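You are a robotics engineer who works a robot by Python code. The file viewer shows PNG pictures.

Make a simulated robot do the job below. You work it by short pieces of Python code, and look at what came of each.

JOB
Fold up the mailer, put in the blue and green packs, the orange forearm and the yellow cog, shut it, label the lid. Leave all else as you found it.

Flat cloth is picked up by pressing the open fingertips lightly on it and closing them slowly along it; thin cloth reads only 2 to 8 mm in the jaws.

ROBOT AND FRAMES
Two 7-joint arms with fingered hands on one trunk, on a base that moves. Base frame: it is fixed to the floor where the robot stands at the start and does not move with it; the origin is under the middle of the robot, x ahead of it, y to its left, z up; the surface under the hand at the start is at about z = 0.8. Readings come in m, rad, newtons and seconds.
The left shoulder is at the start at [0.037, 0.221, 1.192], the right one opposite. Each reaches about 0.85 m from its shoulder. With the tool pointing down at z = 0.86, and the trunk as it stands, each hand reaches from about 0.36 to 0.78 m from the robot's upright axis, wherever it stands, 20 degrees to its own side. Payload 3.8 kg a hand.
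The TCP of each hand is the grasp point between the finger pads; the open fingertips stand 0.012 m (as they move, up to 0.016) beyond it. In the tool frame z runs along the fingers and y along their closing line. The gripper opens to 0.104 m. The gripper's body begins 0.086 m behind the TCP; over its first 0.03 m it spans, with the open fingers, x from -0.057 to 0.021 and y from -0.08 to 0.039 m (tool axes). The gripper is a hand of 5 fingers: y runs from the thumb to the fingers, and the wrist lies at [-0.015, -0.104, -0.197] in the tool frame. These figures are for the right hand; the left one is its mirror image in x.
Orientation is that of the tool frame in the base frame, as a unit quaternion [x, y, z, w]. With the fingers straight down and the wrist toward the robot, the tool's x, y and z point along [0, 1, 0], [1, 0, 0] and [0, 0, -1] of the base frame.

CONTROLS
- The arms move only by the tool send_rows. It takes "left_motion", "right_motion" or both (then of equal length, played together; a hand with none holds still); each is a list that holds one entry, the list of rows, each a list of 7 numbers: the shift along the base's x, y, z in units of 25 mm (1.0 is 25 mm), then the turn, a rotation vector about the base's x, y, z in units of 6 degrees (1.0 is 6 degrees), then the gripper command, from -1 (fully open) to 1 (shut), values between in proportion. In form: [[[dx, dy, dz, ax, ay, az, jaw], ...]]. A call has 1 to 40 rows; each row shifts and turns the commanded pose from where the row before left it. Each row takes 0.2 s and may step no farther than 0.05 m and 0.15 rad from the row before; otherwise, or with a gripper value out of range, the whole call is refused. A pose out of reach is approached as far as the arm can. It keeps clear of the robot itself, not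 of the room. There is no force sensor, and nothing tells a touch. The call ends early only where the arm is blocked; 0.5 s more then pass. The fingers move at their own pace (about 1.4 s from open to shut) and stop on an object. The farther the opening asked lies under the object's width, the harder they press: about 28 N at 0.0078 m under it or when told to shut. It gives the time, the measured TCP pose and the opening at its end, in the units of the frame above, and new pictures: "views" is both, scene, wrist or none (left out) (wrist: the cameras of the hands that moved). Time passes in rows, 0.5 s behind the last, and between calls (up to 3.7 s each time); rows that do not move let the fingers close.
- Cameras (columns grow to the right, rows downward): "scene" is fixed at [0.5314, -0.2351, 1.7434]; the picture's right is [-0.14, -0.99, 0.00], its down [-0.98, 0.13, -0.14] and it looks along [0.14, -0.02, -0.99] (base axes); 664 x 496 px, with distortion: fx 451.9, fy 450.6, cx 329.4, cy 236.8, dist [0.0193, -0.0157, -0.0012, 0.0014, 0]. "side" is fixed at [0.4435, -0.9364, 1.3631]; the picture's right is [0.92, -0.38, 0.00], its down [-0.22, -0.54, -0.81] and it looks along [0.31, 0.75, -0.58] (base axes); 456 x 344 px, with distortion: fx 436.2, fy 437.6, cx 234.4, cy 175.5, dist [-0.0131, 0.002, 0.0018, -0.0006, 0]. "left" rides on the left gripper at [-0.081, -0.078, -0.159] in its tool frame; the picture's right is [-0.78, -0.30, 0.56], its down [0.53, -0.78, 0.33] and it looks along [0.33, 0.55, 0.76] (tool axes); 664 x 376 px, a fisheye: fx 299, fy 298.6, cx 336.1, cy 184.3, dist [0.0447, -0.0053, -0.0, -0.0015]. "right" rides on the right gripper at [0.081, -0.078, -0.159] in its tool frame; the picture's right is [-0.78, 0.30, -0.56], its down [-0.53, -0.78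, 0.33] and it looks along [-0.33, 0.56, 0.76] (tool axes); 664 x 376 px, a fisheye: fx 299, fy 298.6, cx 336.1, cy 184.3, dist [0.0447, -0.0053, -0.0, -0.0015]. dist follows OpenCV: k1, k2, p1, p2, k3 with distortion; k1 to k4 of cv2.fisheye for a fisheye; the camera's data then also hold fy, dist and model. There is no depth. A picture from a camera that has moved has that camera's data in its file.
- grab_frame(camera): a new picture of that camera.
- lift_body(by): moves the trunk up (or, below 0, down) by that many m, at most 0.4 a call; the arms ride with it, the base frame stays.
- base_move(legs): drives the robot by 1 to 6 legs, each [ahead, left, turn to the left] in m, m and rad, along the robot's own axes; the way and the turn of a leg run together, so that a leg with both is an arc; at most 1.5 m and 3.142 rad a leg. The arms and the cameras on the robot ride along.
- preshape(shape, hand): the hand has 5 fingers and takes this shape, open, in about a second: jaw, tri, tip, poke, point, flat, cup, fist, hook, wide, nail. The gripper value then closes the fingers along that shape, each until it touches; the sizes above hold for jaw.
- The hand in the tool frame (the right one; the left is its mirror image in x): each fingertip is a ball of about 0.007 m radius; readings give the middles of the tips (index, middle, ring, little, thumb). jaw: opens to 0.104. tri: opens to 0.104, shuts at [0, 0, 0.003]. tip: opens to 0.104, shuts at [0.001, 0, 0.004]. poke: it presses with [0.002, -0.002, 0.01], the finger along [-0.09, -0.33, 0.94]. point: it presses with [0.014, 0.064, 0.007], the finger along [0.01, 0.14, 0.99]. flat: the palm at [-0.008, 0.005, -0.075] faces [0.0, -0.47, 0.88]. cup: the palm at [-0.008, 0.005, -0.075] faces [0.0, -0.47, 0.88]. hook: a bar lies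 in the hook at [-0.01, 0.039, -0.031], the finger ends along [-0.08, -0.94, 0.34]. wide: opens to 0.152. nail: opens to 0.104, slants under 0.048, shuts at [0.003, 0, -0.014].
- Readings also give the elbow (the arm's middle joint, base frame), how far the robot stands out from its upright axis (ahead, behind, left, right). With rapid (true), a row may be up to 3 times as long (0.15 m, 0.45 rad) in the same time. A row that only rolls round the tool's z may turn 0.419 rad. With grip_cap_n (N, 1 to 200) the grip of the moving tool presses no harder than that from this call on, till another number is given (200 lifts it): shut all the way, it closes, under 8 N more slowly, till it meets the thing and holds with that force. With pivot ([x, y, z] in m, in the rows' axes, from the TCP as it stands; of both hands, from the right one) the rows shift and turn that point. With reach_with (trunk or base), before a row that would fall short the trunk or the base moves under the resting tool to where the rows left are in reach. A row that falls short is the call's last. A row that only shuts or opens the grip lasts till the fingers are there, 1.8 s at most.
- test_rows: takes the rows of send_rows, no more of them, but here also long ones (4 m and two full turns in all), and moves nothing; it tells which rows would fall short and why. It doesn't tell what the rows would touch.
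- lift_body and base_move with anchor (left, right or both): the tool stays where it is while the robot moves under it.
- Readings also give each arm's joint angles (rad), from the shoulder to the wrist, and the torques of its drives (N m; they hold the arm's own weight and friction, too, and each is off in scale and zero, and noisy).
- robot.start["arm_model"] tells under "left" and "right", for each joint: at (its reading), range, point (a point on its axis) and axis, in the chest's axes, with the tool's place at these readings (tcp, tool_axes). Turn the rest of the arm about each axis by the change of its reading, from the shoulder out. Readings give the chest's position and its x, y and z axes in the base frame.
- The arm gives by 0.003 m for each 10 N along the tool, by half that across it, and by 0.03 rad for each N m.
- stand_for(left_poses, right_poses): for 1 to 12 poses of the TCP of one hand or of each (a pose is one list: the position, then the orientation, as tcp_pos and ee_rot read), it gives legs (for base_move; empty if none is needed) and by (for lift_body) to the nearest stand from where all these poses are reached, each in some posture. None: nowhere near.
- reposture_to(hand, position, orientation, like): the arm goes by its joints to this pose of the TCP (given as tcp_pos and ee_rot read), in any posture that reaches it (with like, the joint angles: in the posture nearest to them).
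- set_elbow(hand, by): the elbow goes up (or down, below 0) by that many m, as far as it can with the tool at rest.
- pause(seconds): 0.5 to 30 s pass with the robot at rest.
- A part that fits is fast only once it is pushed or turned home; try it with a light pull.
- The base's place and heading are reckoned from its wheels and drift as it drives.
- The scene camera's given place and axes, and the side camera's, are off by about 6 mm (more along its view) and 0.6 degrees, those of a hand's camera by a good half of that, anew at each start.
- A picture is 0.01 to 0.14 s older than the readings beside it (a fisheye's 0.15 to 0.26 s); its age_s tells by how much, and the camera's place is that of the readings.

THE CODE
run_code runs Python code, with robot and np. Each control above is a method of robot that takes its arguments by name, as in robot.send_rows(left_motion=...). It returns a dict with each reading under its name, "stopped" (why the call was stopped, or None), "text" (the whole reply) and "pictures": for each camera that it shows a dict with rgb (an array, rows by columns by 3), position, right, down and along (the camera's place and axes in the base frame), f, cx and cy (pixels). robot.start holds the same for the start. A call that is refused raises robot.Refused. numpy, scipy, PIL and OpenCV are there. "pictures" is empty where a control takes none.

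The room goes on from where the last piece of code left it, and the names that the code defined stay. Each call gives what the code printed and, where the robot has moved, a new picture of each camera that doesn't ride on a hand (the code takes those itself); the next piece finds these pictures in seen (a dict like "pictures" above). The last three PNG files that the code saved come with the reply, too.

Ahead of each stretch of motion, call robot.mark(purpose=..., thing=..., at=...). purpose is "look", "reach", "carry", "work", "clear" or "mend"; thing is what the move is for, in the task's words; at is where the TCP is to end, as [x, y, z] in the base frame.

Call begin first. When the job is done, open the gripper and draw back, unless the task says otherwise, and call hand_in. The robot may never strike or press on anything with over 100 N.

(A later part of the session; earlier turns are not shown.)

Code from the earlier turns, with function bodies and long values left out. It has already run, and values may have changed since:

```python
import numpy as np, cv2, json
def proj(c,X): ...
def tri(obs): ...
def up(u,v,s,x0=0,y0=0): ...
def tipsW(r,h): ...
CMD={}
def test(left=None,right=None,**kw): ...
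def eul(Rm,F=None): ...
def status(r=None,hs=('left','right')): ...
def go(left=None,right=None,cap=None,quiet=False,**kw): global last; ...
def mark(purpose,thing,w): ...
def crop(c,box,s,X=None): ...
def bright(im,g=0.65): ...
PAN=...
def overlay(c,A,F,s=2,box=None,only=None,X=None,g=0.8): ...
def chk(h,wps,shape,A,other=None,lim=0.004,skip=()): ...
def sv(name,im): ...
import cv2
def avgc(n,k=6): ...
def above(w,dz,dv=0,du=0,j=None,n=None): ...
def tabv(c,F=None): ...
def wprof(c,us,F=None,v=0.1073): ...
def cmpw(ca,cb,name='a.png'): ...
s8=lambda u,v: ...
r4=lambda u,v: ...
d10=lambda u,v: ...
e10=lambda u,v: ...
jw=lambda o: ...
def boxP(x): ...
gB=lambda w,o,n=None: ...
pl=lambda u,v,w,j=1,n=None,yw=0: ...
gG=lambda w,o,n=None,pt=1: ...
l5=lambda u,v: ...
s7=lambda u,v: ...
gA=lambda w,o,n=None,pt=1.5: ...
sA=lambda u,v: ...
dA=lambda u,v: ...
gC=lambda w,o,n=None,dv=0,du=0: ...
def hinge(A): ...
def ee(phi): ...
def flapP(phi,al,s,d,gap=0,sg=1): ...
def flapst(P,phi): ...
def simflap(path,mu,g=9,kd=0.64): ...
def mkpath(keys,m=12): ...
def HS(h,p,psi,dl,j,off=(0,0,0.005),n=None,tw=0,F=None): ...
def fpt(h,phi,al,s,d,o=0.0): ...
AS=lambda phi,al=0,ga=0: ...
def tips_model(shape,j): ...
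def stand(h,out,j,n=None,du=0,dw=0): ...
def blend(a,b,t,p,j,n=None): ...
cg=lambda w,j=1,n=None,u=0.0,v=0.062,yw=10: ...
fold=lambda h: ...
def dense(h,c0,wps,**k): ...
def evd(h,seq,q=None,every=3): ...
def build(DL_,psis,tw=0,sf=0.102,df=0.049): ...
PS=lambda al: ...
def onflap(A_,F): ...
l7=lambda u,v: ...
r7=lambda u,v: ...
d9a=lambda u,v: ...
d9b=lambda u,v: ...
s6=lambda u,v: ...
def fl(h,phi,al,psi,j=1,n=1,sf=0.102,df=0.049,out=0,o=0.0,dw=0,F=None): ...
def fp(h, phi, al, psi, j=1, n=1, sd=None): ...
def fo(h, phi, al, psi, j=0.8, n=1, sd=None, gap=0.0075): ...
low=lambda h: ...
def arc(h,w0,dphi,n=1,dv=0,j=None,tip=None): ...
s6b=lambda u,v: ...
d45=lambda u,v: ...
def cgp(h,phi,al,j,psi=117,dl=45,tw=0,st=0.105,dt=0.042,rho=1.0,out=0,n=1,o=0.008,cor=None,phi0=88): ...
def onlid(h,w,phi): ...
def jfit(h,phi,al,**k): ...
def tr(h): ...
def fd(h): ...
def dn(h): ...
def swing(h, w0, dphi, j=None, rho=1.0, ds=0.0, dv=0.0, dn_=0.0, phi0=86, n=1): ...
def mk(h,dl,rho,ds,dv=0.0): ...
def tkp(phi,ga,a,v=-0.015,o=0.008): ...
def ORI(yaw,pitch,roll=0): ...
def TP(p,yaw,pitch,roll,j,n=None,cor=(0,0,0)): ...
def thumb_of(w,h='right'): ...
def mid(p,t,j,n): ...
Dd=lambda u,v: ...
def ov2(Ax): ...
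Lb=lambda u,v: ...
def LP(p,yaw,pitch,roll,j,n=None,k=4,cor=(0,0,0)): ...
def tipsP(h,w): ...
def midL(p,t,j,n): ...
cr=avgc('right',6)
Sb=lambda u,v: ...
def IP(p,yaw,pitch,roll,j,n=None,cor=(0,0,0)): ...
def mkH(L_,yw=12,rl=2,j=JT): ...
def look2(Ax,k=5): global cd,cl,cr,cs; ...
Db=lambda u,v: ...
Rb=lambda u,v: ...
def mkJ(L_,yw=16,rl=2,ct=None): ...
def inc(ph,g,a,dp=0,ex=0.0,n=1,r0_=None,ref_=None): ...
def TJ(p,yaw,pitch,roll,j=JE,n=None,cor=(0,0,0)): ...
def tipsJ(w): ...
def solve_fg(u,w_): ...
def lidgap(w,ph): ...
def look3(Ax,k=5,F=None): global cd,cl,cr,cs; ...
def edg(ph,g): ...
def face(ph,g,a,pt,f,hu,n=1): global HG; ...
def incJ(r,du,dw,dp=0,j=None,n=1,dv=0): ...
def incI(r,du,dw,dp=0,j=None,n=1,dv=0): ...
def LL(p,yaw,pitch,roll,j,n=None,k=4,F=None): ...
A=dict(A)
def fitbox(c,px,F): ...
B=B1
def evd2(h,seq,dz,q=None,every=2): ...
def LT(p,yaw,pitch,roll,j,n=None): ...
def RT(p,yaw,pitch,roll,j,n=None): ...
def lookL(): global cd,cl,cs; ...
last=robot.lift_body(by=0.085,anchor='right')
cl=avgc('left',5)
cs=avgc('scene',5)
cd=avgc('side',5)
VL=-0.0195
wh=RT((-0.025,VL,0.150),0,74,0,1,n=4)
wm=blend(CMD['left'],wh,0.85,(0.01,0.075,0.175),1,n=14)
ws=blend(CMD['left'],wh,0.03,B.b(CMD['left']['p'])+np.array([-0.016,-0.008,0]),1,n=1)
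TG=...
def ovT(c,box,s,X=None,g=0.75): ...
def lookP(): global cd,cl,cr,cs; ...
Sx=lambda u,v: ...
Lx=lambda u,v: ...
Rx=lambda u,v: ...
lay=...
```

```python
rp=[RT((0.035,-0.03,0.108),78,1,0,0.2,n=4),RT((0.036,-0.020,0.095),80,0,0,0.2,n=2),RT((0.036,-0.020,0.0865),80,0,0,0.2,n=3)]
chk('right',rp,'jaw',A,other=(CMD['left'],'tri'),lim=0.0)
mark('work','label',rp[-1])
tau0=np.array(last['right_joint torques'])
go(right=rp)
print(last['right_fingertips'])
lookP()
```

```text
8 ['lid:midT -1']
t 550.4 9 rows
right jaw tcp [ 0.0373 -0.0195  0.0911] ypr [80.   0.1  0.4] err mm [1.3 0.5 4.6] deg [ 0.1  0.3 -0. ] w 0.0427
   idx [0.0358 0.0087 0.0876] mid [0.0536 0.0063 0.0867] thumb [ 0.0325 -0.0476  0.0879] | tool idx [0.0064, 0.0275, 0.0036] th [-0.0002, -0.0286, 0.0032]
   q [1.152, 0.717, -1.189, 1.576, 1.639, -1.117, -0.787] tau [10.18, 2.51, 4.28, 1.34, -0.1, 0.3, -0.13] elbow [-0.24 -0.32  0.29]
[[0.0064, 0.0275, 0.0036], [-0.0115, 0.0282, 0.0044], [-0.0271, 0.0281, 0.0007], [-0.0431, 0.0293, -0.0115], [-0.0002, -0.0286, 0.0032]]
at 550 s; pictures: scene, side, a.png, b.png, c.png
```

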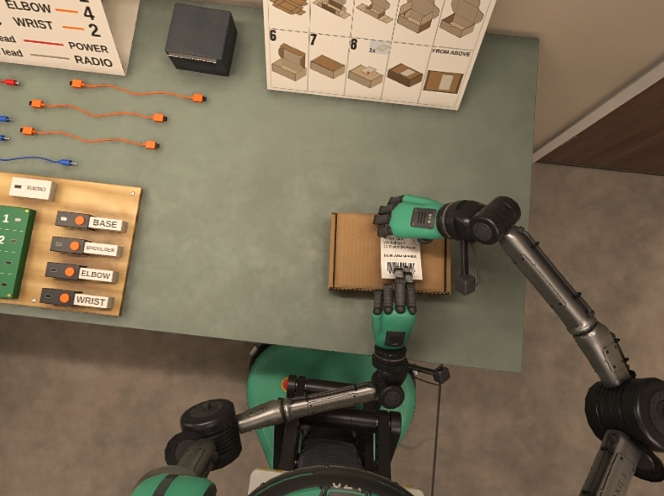

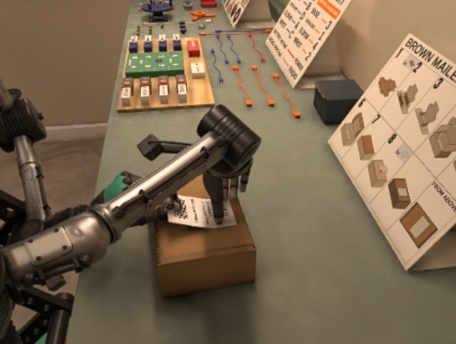

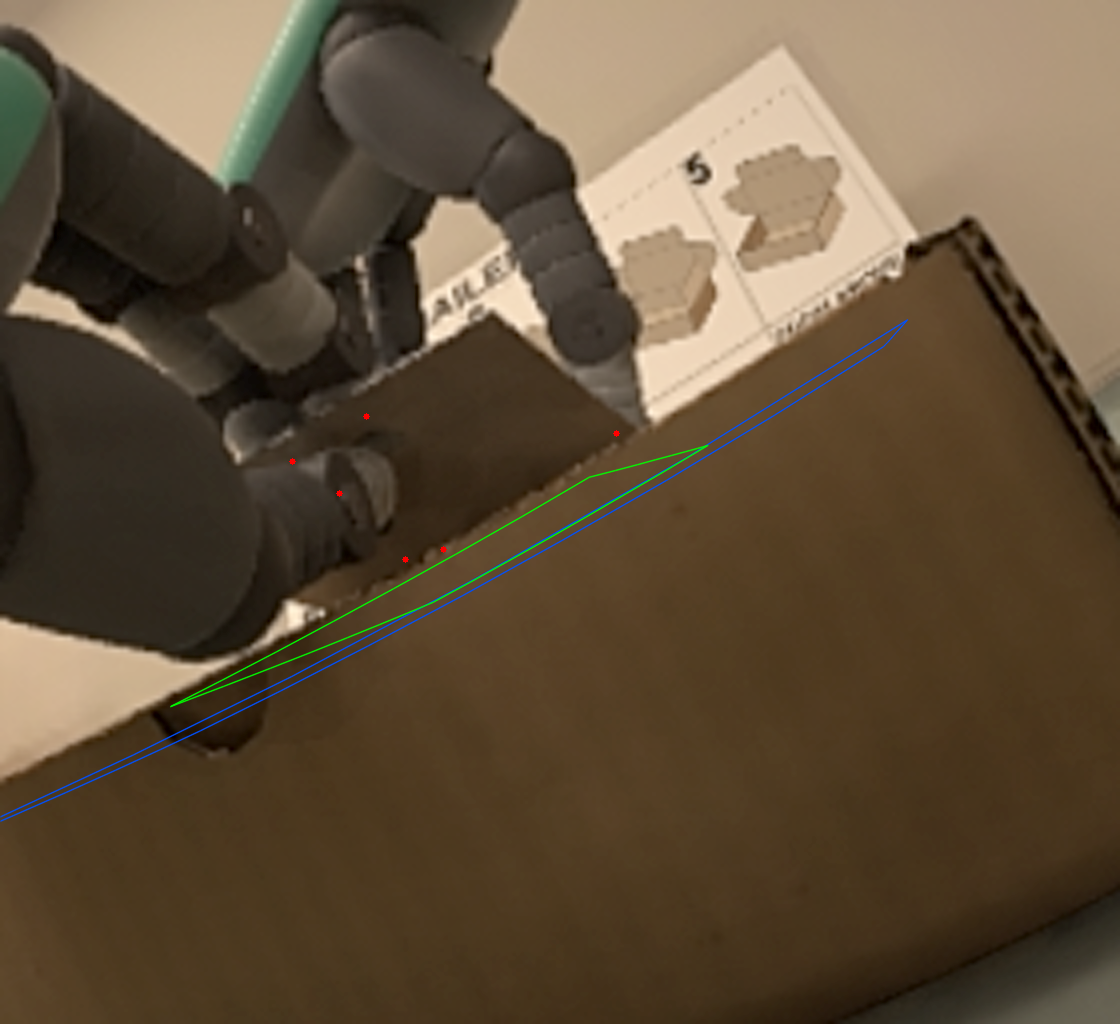

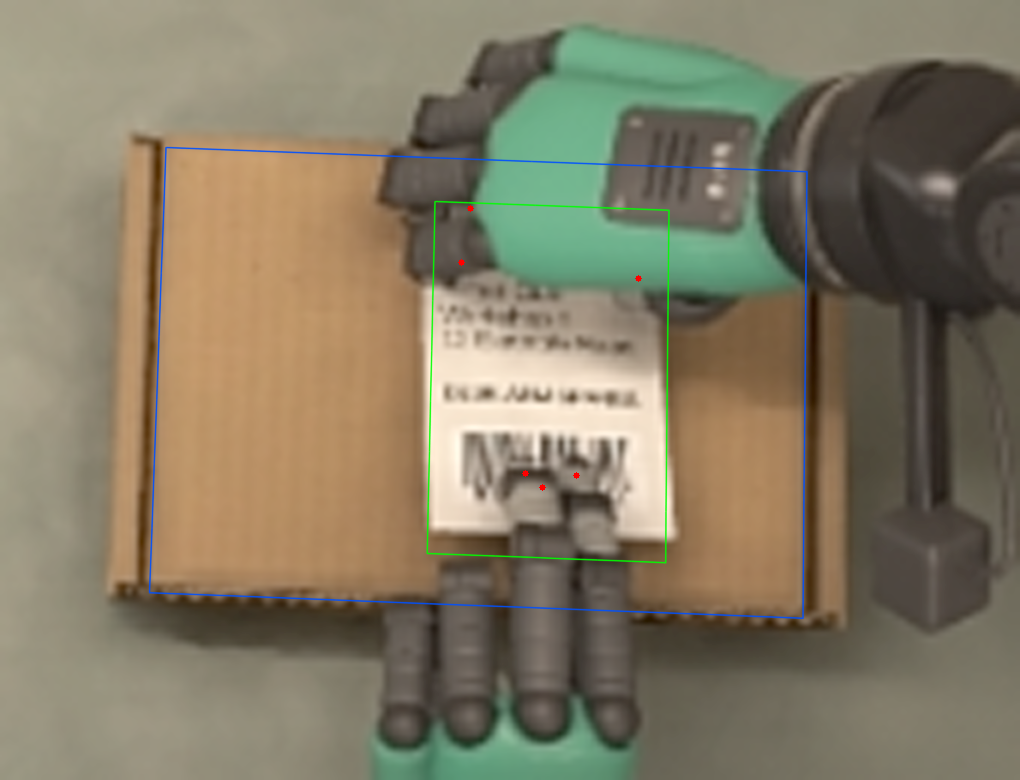

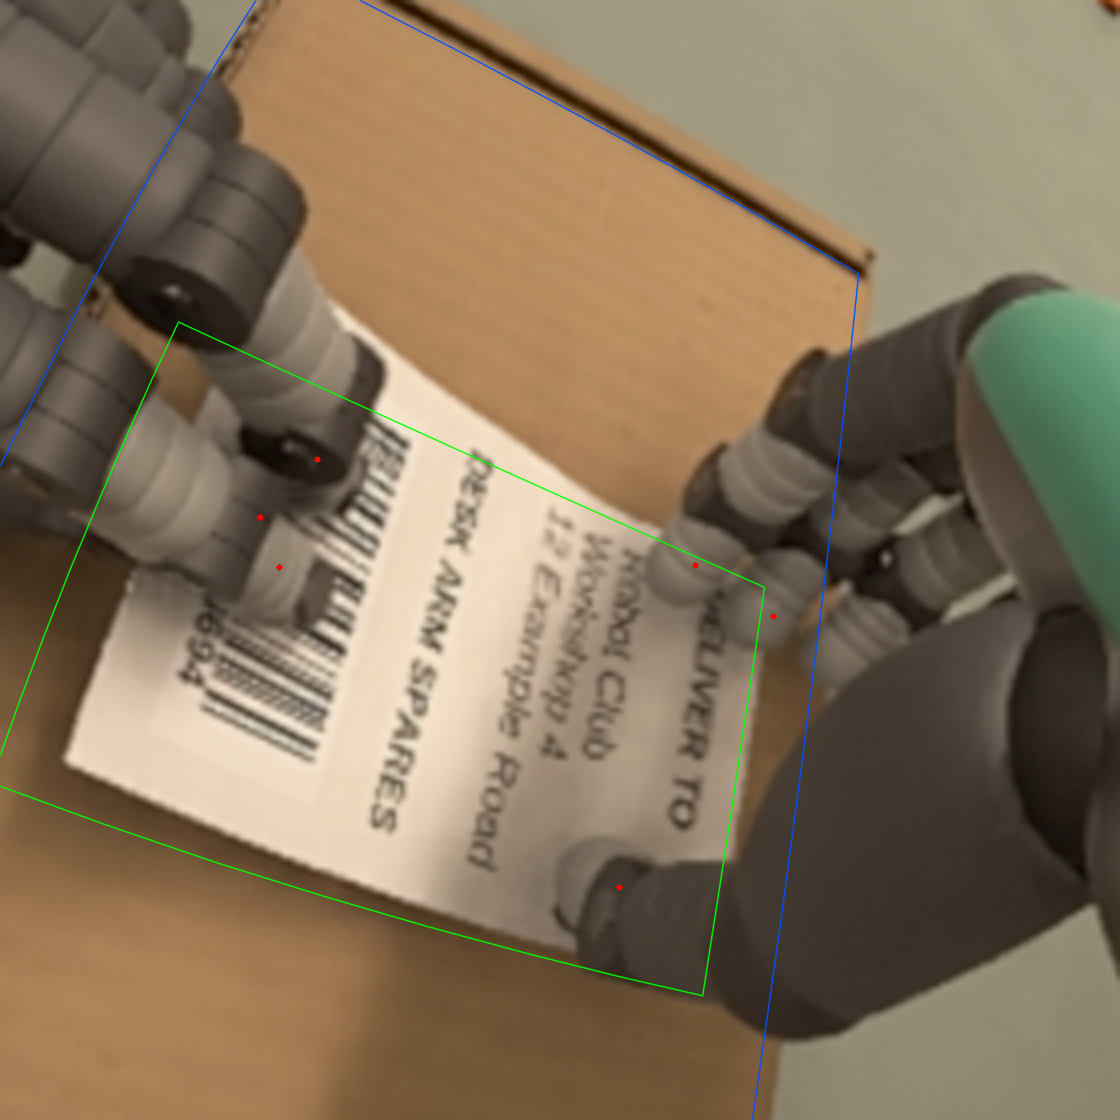

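```python
rel=[RT((-0.037,VL,0.1075),0,74,0,0.74,n=2),RT((-0.039,VL,0.108),0,74,0,0.74,n=1),RT((-0.062,VL,0.110),0,74,0,0.7,n=3),RT((-0.09,VL+0.012,0.122),0,71,0,0.6,n=2)]
chk('left',rel,'tri',A,other=(CMD['right'],'jaw'),lim=0.006); test(left=rel)
mark('clear','label',rel[-1])
go(left=rel)
status(hs=['right'])
lookP()
```

```text
0 ['front:thP 4', 'lid:thP 6']
1 ['front:thP 2', 'lid:thP 4']
2 ['front:thP 2', 'lid:thP 4']
3 ['front:thP 1', 'lid:thP 5', 'tuck:thP 5']
4 ['front:thP 2', 'lid:thP 6', 'tuck:thP 6']
5 ['front:thT 4']
8 rows: every row is in reach
left fingertips at the last pose, as now bent (base frame): [[0.517, -0.362, 0.923], [0.52, -0.346, 0.923], [0.457, -0.319, 0.937], [0.454, -0.306, 0.937], [0.515, -0.354, 0.914]]
t 552.5 8 rows
left tri tcp [-0.0906 -0.006   0.1207] ypr [-0.4 71.2  0.3] err mm [-0.6  1.5 -1.3] deg [ 0.3 -0.2 -0.4] w 0.023
   idx [-0.081  -0.0154  0.1352] mid [-0.0809  0.0027  0.136 ] thumb [-0.0941 -0.0052  0.1006] | tool idx [-0.0093, 0.0169, 0.0044] th [0.0006, -0.0202, 0.0031]
   q [0.188, 0.18, -1.34, 1.751, 1.389, 1.419, -1.553] tau [5.28, -4.48, 1.01, 5.37, -1.24, -0.06, 0.15] elbow [-0.36  0.33  0.11]
right jaw tcp [ 0.036  -0.0184  0.0902] ypr [79.8  0.3  0.2] err mm [0.  1.6 3.7] deg [ 0.3  0.1 -0.2] w 0.0418
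   idx [0.0345 0.0105 0.0863] mid [0.0514 0.0058 0.0878] thumb [ 0.0307 -0.0458  0.0873] | tool idx [0.0066, 0.0281, 0.0041] th [0.0004, -0.028, 0.0027]
   q [1.148, 0.719, -1.187, 1.578, 1.641, -1.114, -0.792] tau [11.4, 3.29, 4.64, 0.9, -0.31, 0.25, -0.06] elbow [-0.24 -0.32  0.29]
at 553 s; pictures: scene, side, a.png, b.png, c.png
```

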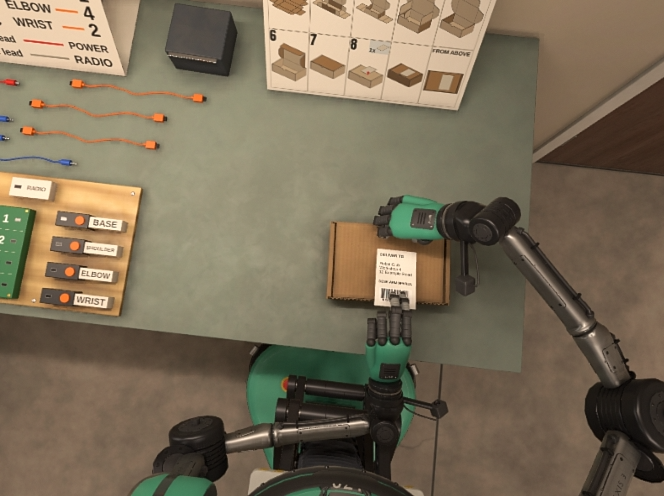

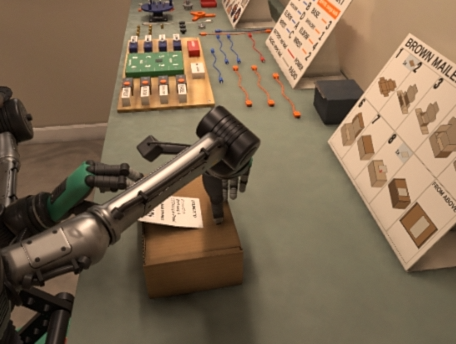

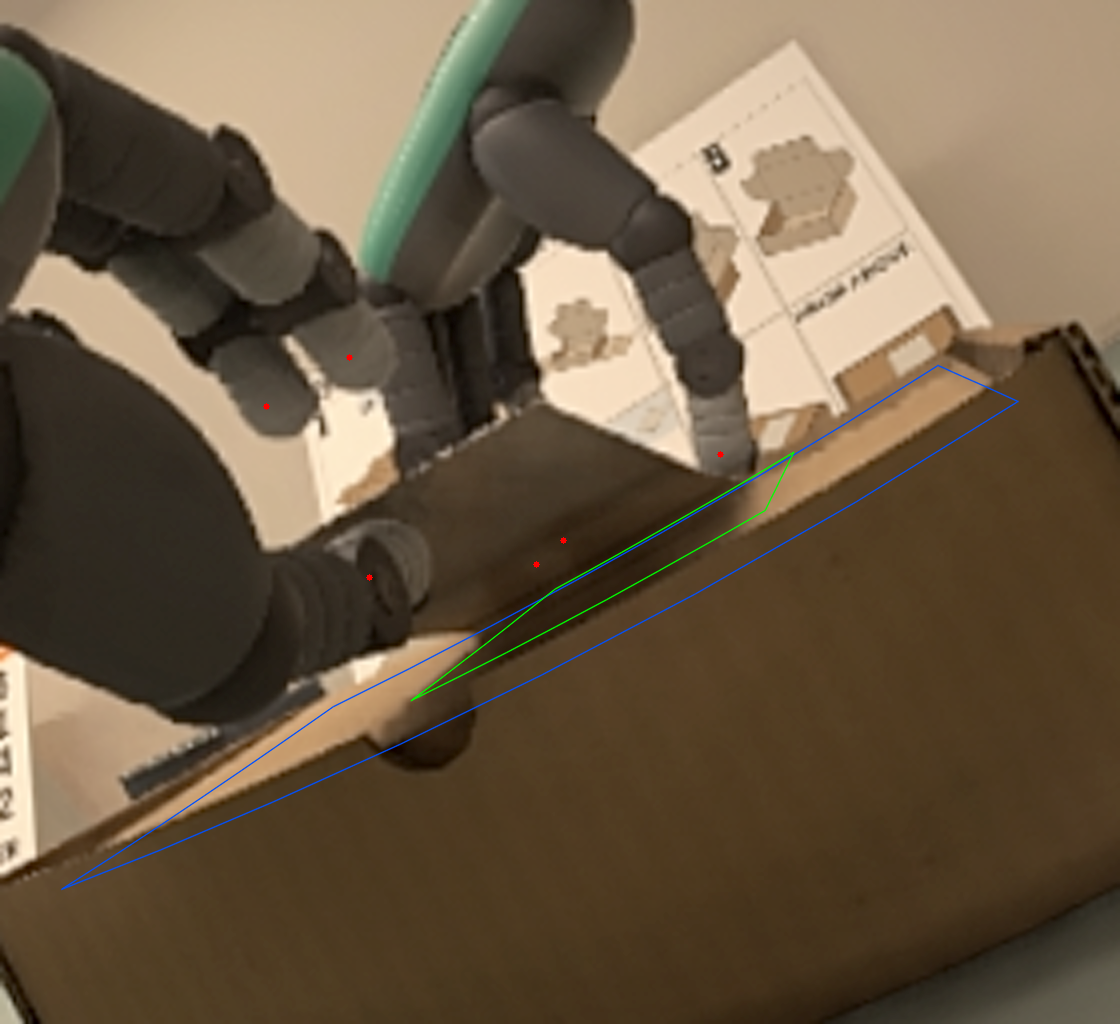

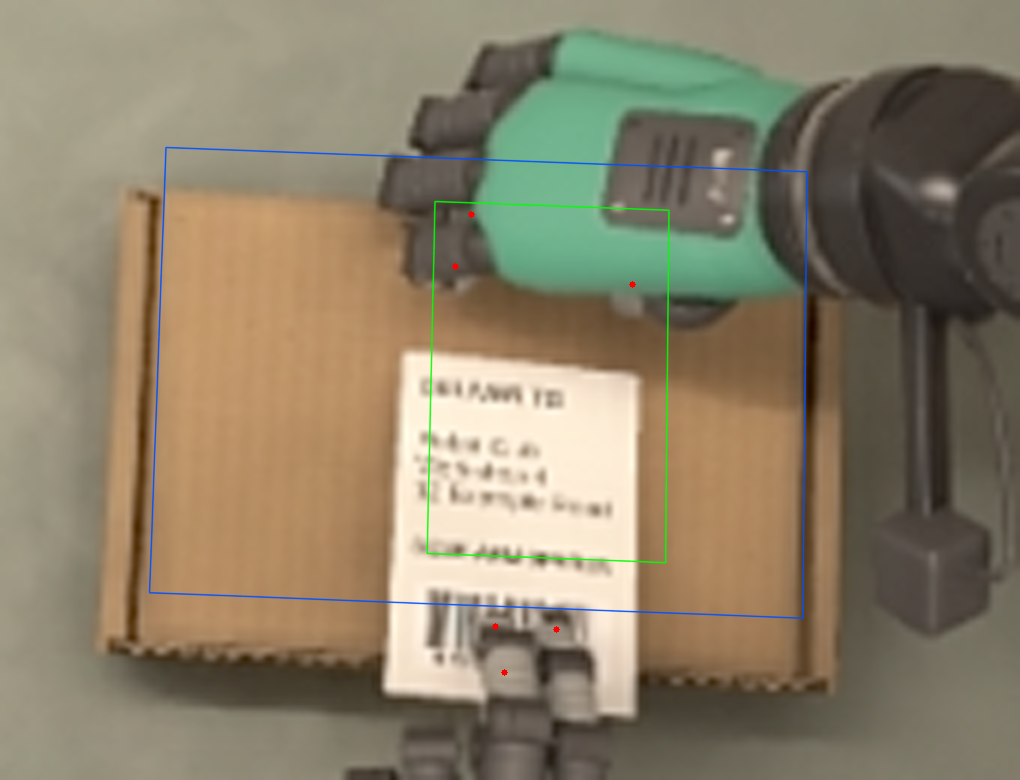

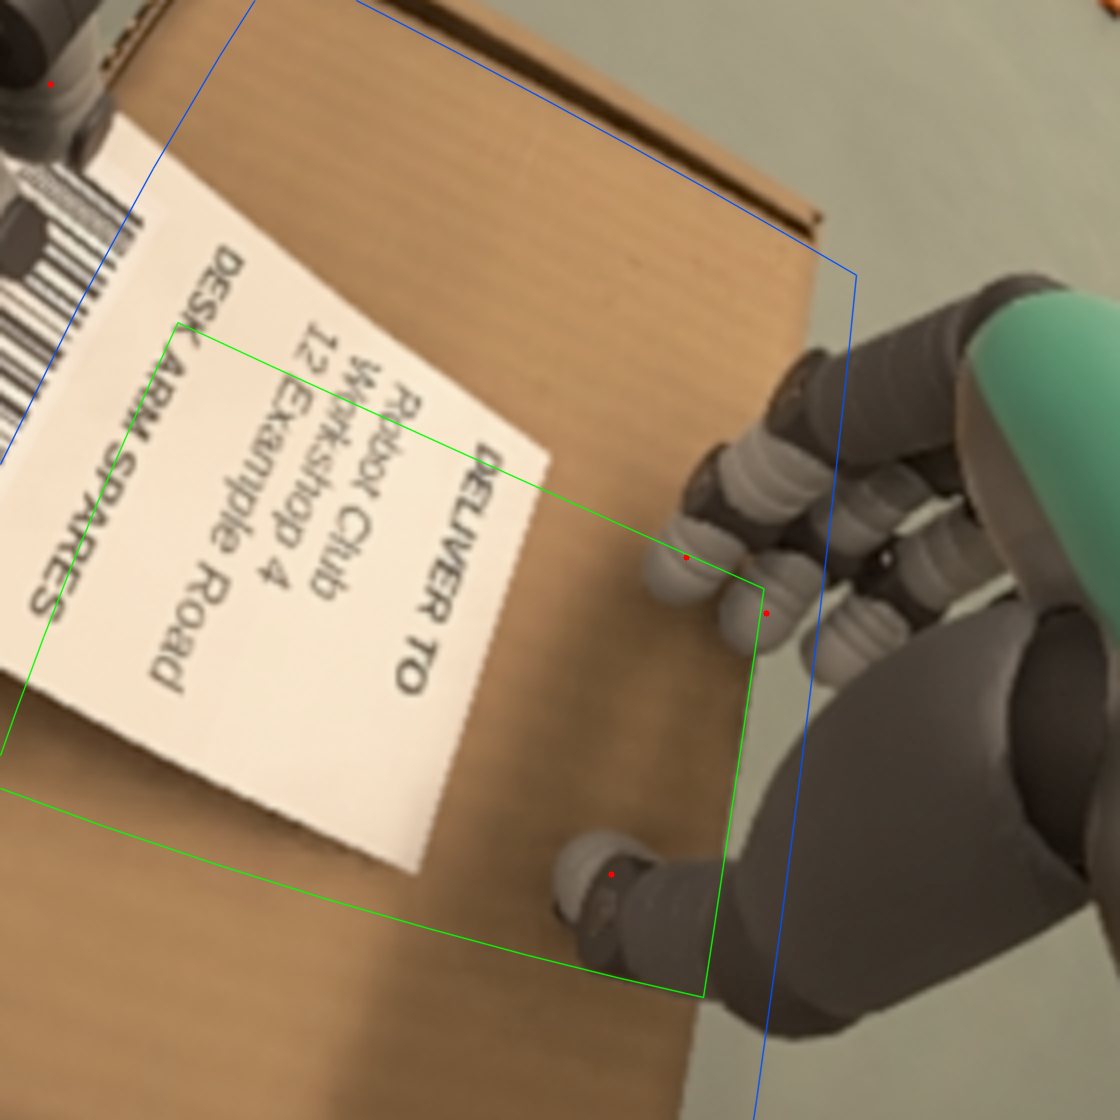

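```python
Bold=B
B2=fitbox(cs,[Sx(100,650),Sx(125,190),Sx(840,228),Sx(835,693)],B); print('shift',Bold.b(np.r_[B2.cen,0.8]))
for k,ob in dict(br=[(cs,Sx(640,374)),(cr,Rx(417,875))],bl=[(cs,Sx(403,351)),(cr,Rx(551,458))],fr=[(cs,Sx(635,718)),(cl,Lx(538,402))],
   lid_bl=[(cs,Sx(156,196)),(cr,Rx(815,232))]).items():
    X,r=tri(ob); print(k,B2.b(X).round(4),r)
print('L tips',B2.b(tipsW(last,'left'))[[0,1,4]].round(4)); print('R tips',B2.b(tipsW(last,'right'))[[0,1,2,4]].round(4))
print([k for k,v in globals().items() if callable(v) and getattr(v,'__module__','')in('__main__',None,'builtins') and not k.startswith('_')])
sv('a.png',overlay(cd,A,B2,8,(130,160,260,260),only=['lid','oR'],X=tipsW(last,'right')[[0,1,4]],g=0.7))
sv('b.png',overlay(cs,A,B2,6,(310,190,480,320),only=['lid','oL','oR','sL','sR']))
sv('c.png',bright(crop(cl,(330,190,490,310),7),0.5))
```

```text
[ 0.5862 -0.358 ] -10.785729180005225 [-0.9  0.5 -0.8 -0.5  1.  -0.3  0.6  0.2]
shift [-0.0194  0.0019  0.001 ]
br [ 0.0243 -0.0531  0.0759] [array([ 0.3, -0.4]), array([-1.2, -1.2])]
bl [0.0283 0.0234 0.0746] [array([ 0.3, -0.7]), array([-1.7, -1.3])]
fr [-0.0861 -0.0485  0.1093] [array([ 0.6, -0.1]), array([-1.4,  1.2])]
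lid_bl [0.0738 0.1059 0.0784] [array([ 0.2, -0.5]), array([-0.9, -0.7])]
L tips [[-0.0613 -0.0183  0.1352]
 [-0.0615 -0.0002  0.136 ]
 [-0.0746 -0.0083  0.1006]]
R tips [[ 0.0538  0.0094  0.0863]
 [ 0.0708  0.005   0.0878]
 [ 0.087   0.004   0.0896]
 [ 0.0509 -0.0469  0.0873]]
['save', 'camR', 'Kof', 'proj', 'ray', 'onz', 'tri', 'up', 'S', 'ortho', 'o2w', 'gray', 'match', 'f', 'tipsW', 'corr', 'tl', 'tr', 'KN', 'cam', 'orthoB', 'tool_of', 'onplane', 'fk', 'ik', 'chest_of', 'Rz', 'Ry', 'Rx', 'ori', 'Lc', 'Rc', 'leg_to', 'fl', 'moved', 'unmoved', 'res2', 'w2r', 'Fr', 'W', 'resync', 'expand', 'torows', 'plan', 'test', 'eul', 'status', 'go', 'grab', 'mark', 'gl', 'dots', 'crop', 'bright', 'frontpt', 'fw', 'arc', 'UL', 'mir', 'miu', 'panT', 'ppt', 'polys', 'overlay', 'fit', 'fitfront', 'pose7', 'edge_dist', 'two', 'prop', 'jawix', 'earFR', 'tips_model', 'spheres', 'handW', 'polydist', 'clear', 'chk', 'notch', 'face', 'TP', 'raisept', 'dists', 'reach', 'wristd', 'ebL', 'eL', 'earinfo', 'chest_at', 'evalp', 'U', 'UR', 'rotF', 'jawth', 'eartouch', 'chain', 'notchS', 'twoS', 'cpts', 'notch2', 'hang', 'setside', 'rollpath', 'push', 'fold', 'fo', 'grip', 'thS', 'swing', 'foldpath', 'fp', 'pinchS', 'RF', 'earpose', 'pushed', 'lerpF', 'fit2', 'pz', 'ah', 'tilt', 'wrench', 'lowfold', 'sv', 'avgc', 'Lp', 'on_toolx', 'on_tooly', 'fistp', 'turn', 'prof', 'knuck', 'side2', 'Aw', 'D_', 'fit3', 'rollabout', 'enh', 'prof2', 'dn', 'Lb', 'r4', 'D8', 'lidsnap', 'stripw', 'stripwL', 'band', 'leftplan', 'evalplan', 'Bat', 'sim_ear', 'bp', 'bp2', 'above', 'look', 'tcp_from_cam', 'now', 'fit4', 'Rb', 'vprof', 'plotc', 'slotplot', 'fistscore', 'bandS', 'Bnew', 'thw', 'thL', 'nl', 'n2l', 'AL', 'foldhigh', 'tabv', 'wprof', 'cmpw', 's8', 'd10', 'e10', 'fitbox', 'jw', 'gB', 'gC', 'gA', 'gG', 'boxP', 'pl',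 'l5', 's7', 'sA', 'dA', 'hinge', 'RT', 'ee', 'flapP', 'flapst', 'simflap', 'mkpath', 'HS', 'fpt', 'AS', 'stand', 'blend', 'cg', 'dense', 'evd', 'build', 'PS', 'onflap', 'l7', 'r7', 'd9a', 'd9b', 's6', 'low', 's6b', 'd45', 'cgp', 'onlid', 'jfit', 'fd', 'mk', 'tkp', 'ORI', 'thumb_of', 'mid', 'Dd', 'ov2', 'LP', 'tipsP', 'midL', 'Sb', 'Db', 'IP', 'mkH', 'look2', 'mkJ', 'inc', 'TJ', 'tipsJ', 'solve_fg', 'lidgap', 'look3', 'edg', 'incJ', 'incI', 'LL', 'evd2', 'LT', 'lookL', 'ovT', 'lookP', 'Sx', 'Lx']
at 553 s; pictures: a.png, b.png, c.png
```

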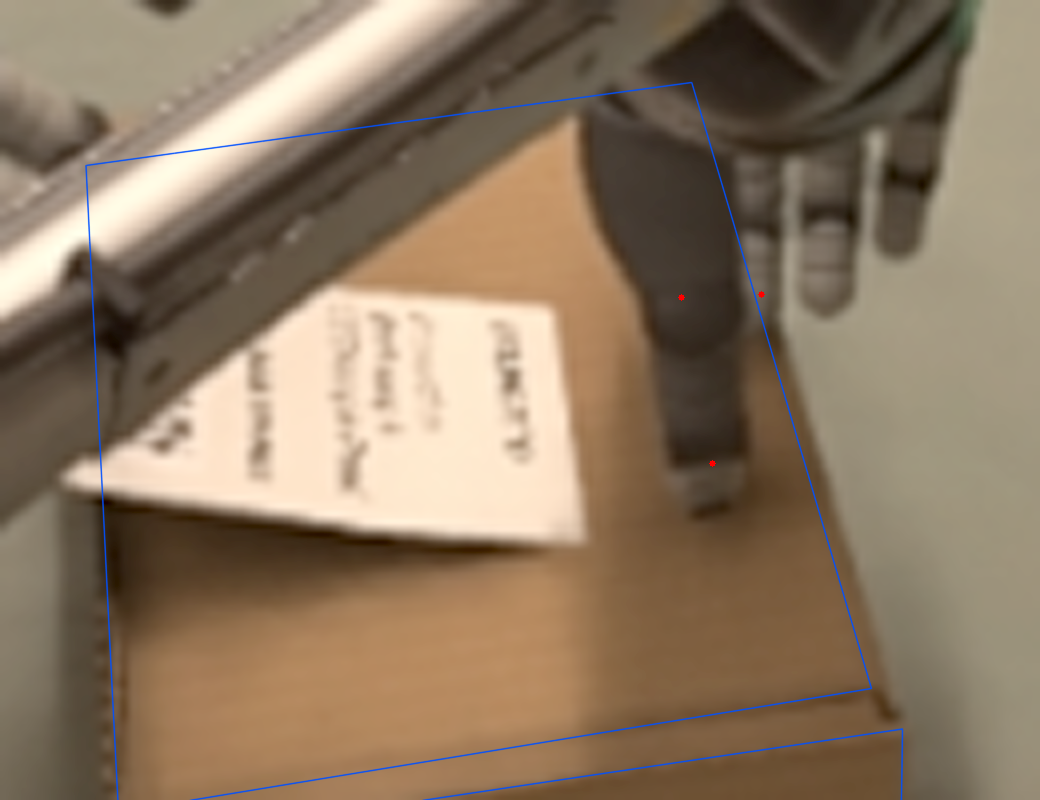

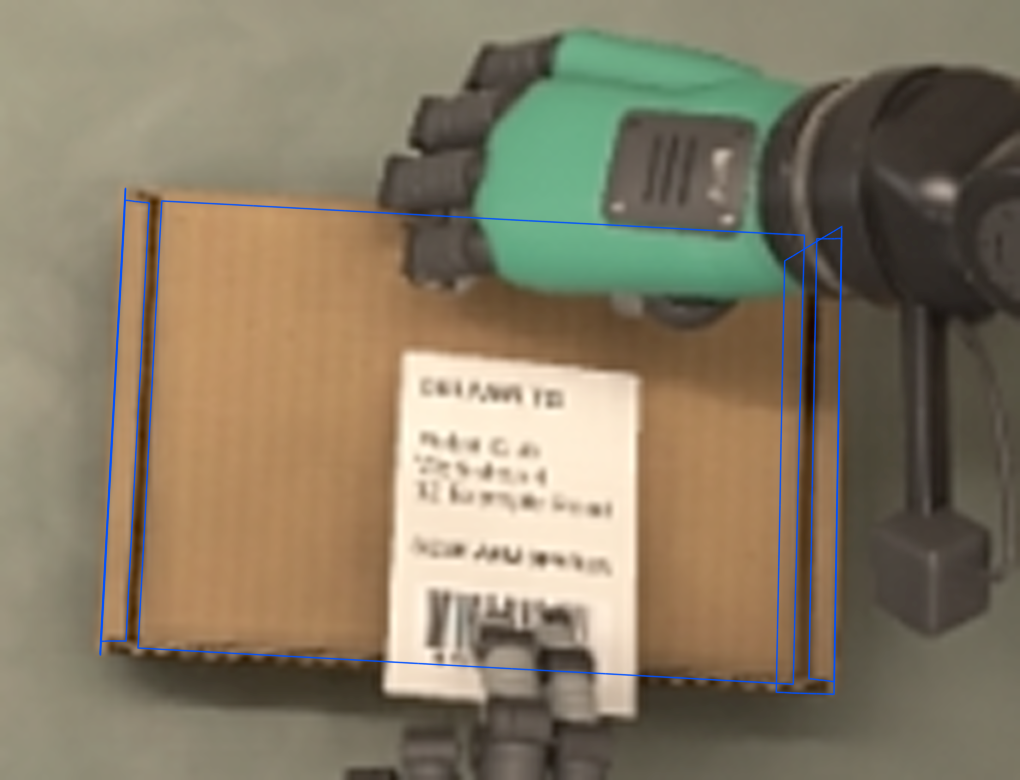

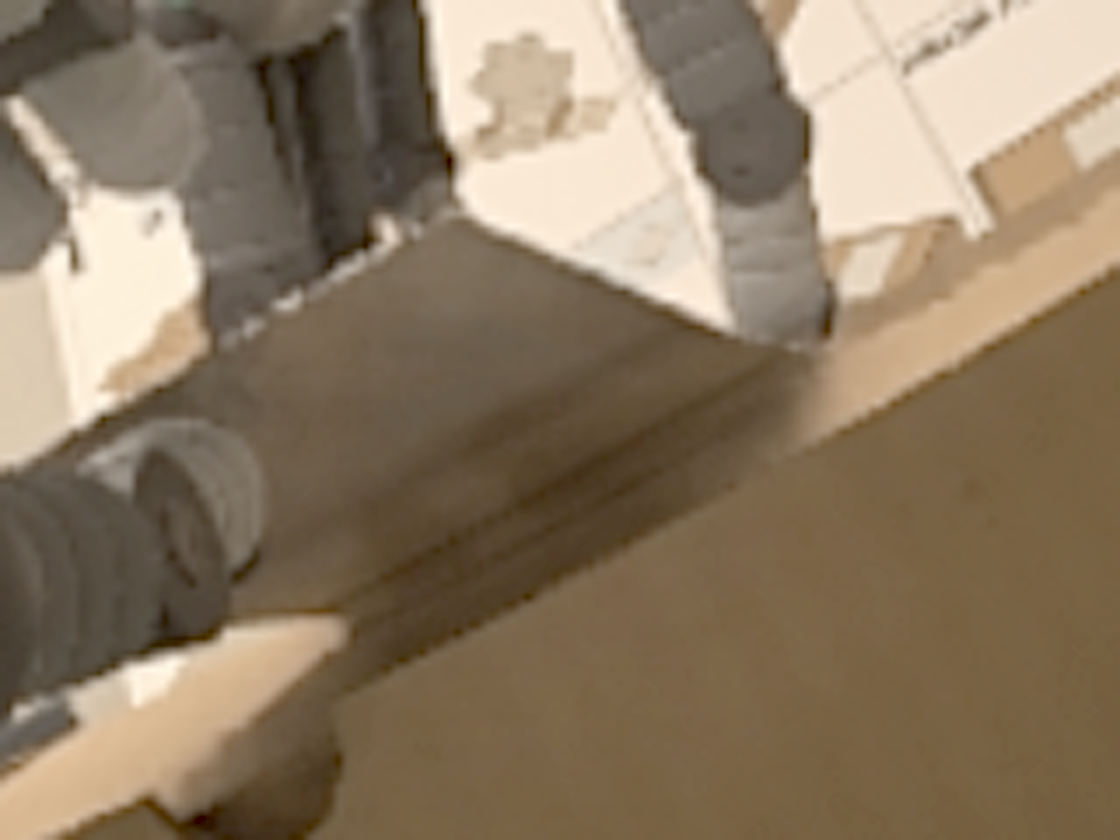

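```python
B=B2
c=CMD['left']; print(B.b(c['p']),eul(c['R']))
w1=dict(c,p=c['p']-0.0135*c['R'][:,1],j=1,n=2,off=np.zeros(3)); w1b=dict(w1,n=2)
p1=B.b(w1['p']); print(p1)
w2=RT(p1+np.array([0.0335,-0.011,0.002]),0.9+3.0,66,0,1,n=5)
rh=[above(CMD['right'],0.014,n=2),RT((0.036,-0.0215,0.106),80,0,0,0.2,n=3)]
chk('left',[w1,w1b,w2],'tri',A,other=(rh[-1],'jaw'),lim=0.012)
mark('mend','label',w2)
go(left=[w1,w1b,w2],right=rh,cap=15)
tauR0=np.array(last['right_joint torques']); lastR0=last
lookP()
```

```text
[-0.0704 -0.0105  0.122 ] [ 0.9 71.   0. ]
[-0.0748 -0.0106  0.1092]
t 555.0 9 rows
left tri tcp [-0.0411 -0.0221  0.1091] ypr [ 3.7 66.4  0.3] err mm [ 0.2 -0.5 -2.1] deg [ 0.3 -0.4 -0.2] w 0.0056
   idx [-0.0347 -0.0307  0.114 ] mid [-0.035  -0.0114  0.1139] thumb [-0.0433 -0.0239  0.1055] | tool idx [-0.009, 0.0069, 0.0034] th [-0.0017, -0.0042, -0.0007]
   q [0.194, 0.082, -1.264, 1.674, 1.466, 1.388, -1.588] tau [6.02, -5.82, 1.23, 5.82, -1.12, -0.32, 0.06] elbow [-0.34  0.3   0.11]
right jaw tcp [ 0.0355 -0.021   0.1075] ypr [80.3 -0.1  0.5] err mm [-0.5  0.5  1.5] deg [-0.   0.5  0.3] w 0.0421
   idx [0.0337 0.0078 0.1034] mid [0.0515 0.0049 0.1034] thumb [ 0.0301 -0.0493  0.1046] | tool idx [0.0066, 0.0281, 0.0041] th [0.0005, -0.0288, 0.0029]
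   q [1.148, 0.778, -1.173, 1.693, 1.628, -1.124, -0.712] tau [13.05, 1.95, 7.1, 1.72, 0.47, 0.56, -0.03] elbow [-0.22 -0.33  0.3 ]
at 555 s; pictures: scene, side, a.png, b.png, c.png
```

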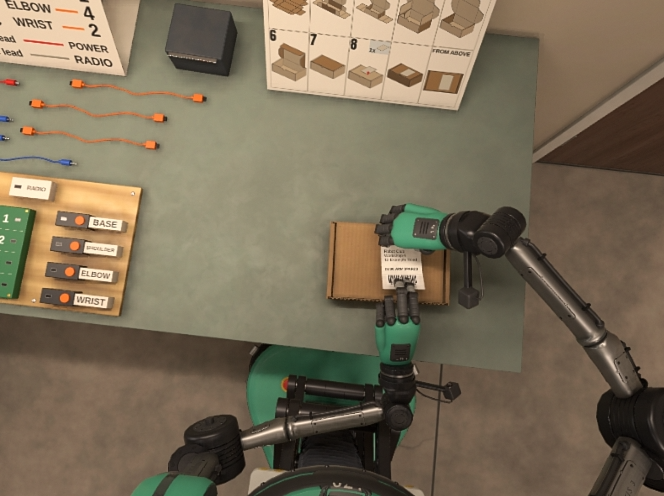

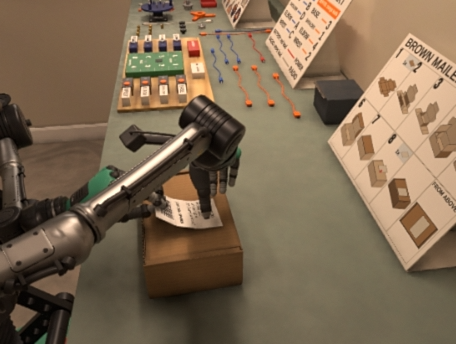

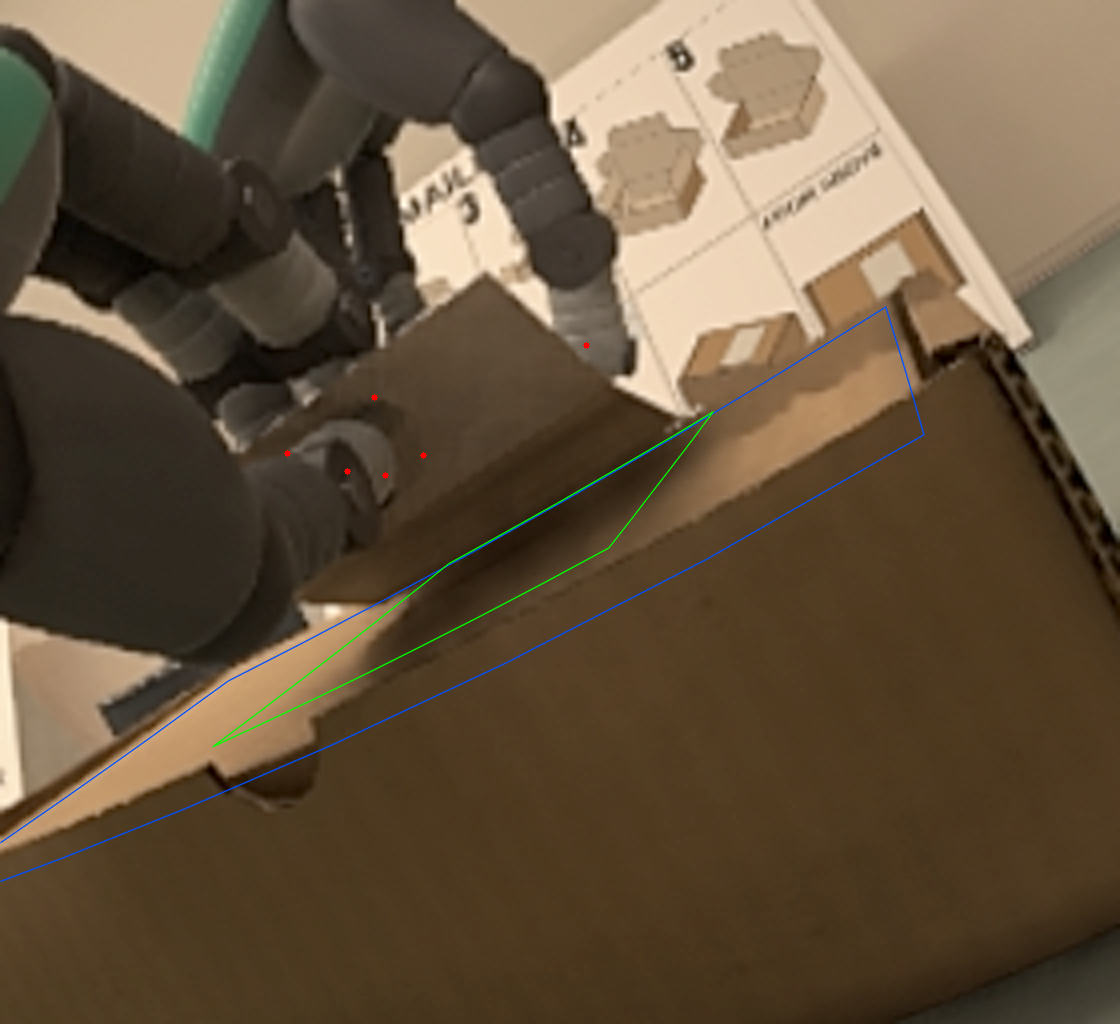

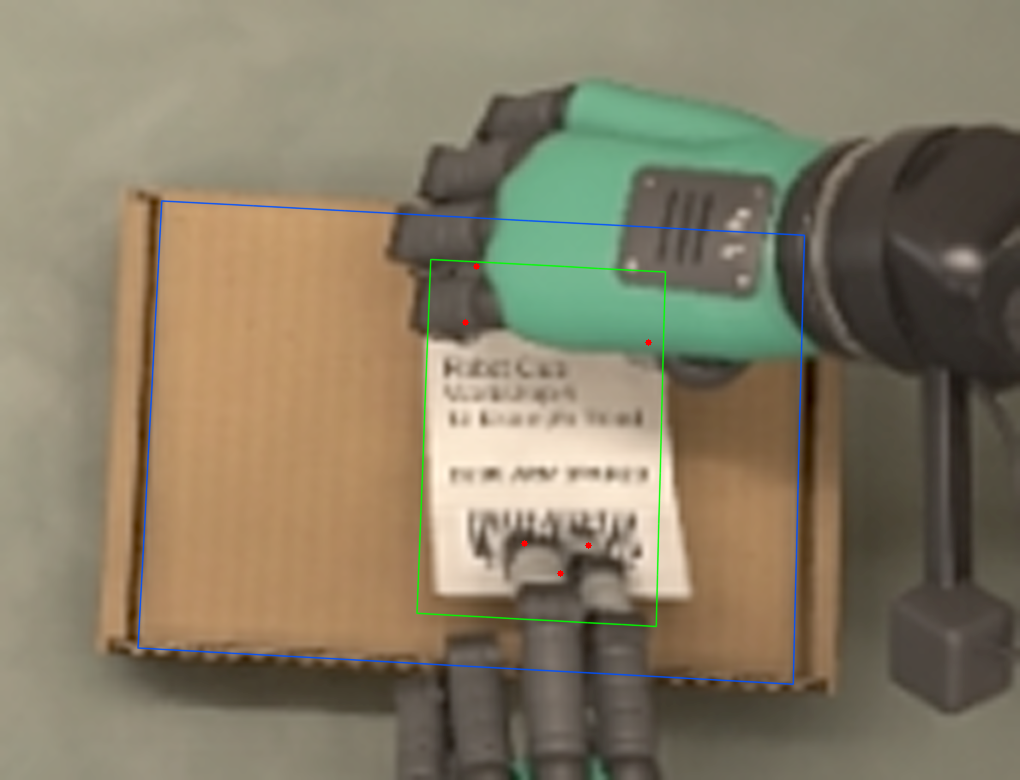

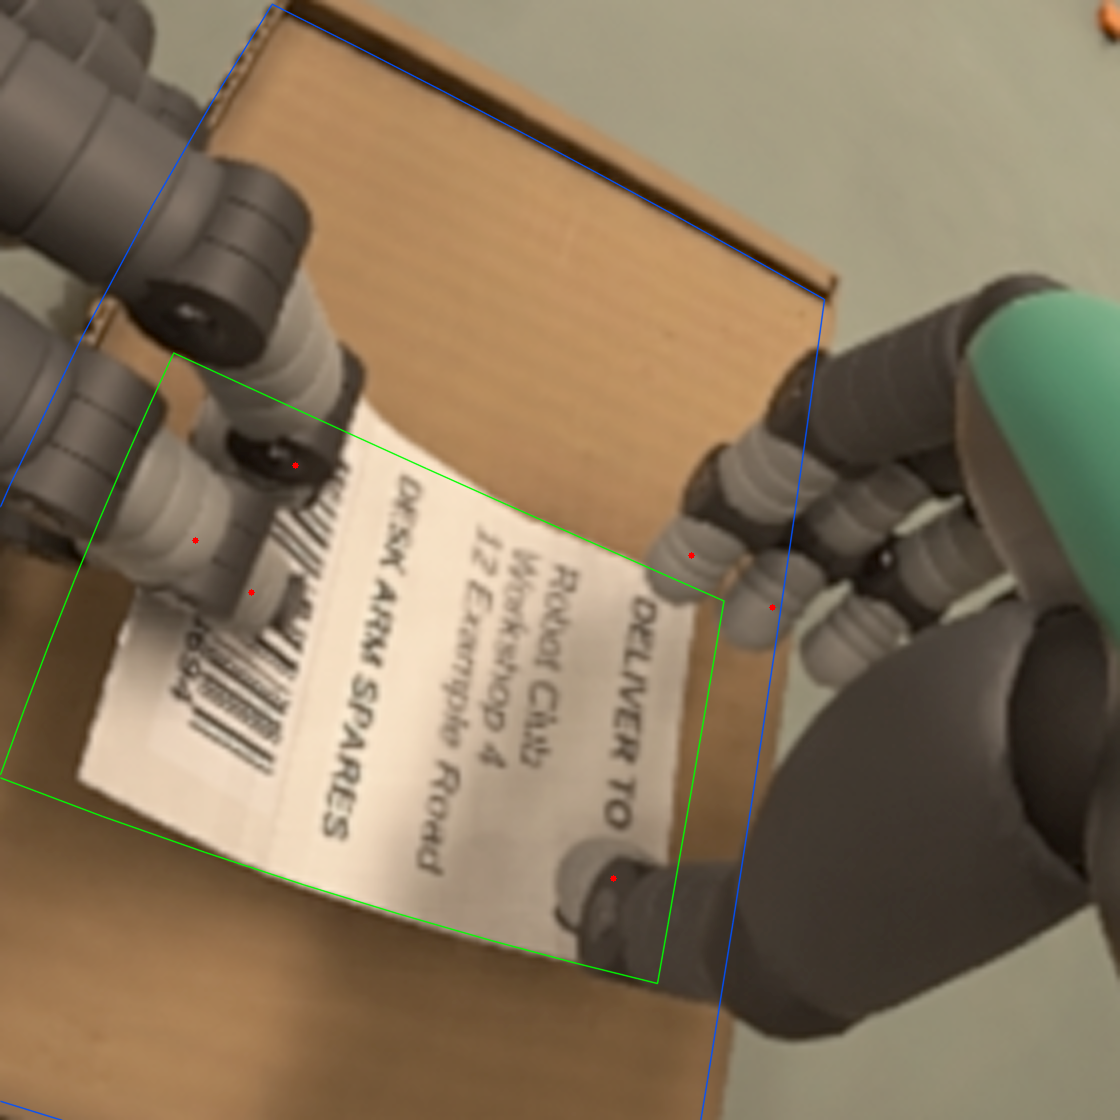

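```python
print({k:(v[0],np.round(v[3],4).tolist()) for k,v in PAN.items() if k in('tuck','dL','lid','back','front')})
sv('a.png',bright(crop(cl,(450,170,540,250),12),0.6))
sv('b.png',bright(crop(cr,(150,20,400,160),5),0.7))
sv('c.png',bright(crop(cd,(130,190,260,305),9),0.7))
```

```text
{'front': ('base', [[-0.0737, 0.1125], [-0.149, 0.1125], [-0.149, 0.01], [-0.138, 0.0], [-0.149, -0.01], [-0.149, -0.1125], [-0.0737, -0.1125]]), 'back': ('base', [[0.0737, 0.1125], [0.148, 0.1125], [0.148, -0.1125], [0.0737, -0.1125]]), 'lid': ('back', [[0.148, 0.1045], [0.293, 0.1045], [0.293, -0.1045], [0.148, -0.1045]]), 'tuck': ('lid', [[0.293, 0.1], [0.343, 0.1], [0.357, 0.094], [0.363, 0.08], [0.363, -0.08], [0.357, -0.094], [0.343, -0.1], [0.293, -0.1]]), 'dL': ('lid', [[0.1525, 0.1045], [0.154, 0.115], [0.16, 0.128], [0.178, 0.148], [0.212, 0.17], [0.2645, 0.17], [0.286, 0.1045]])}
at 555 s; pictures: a.png, b.png, c.png
```

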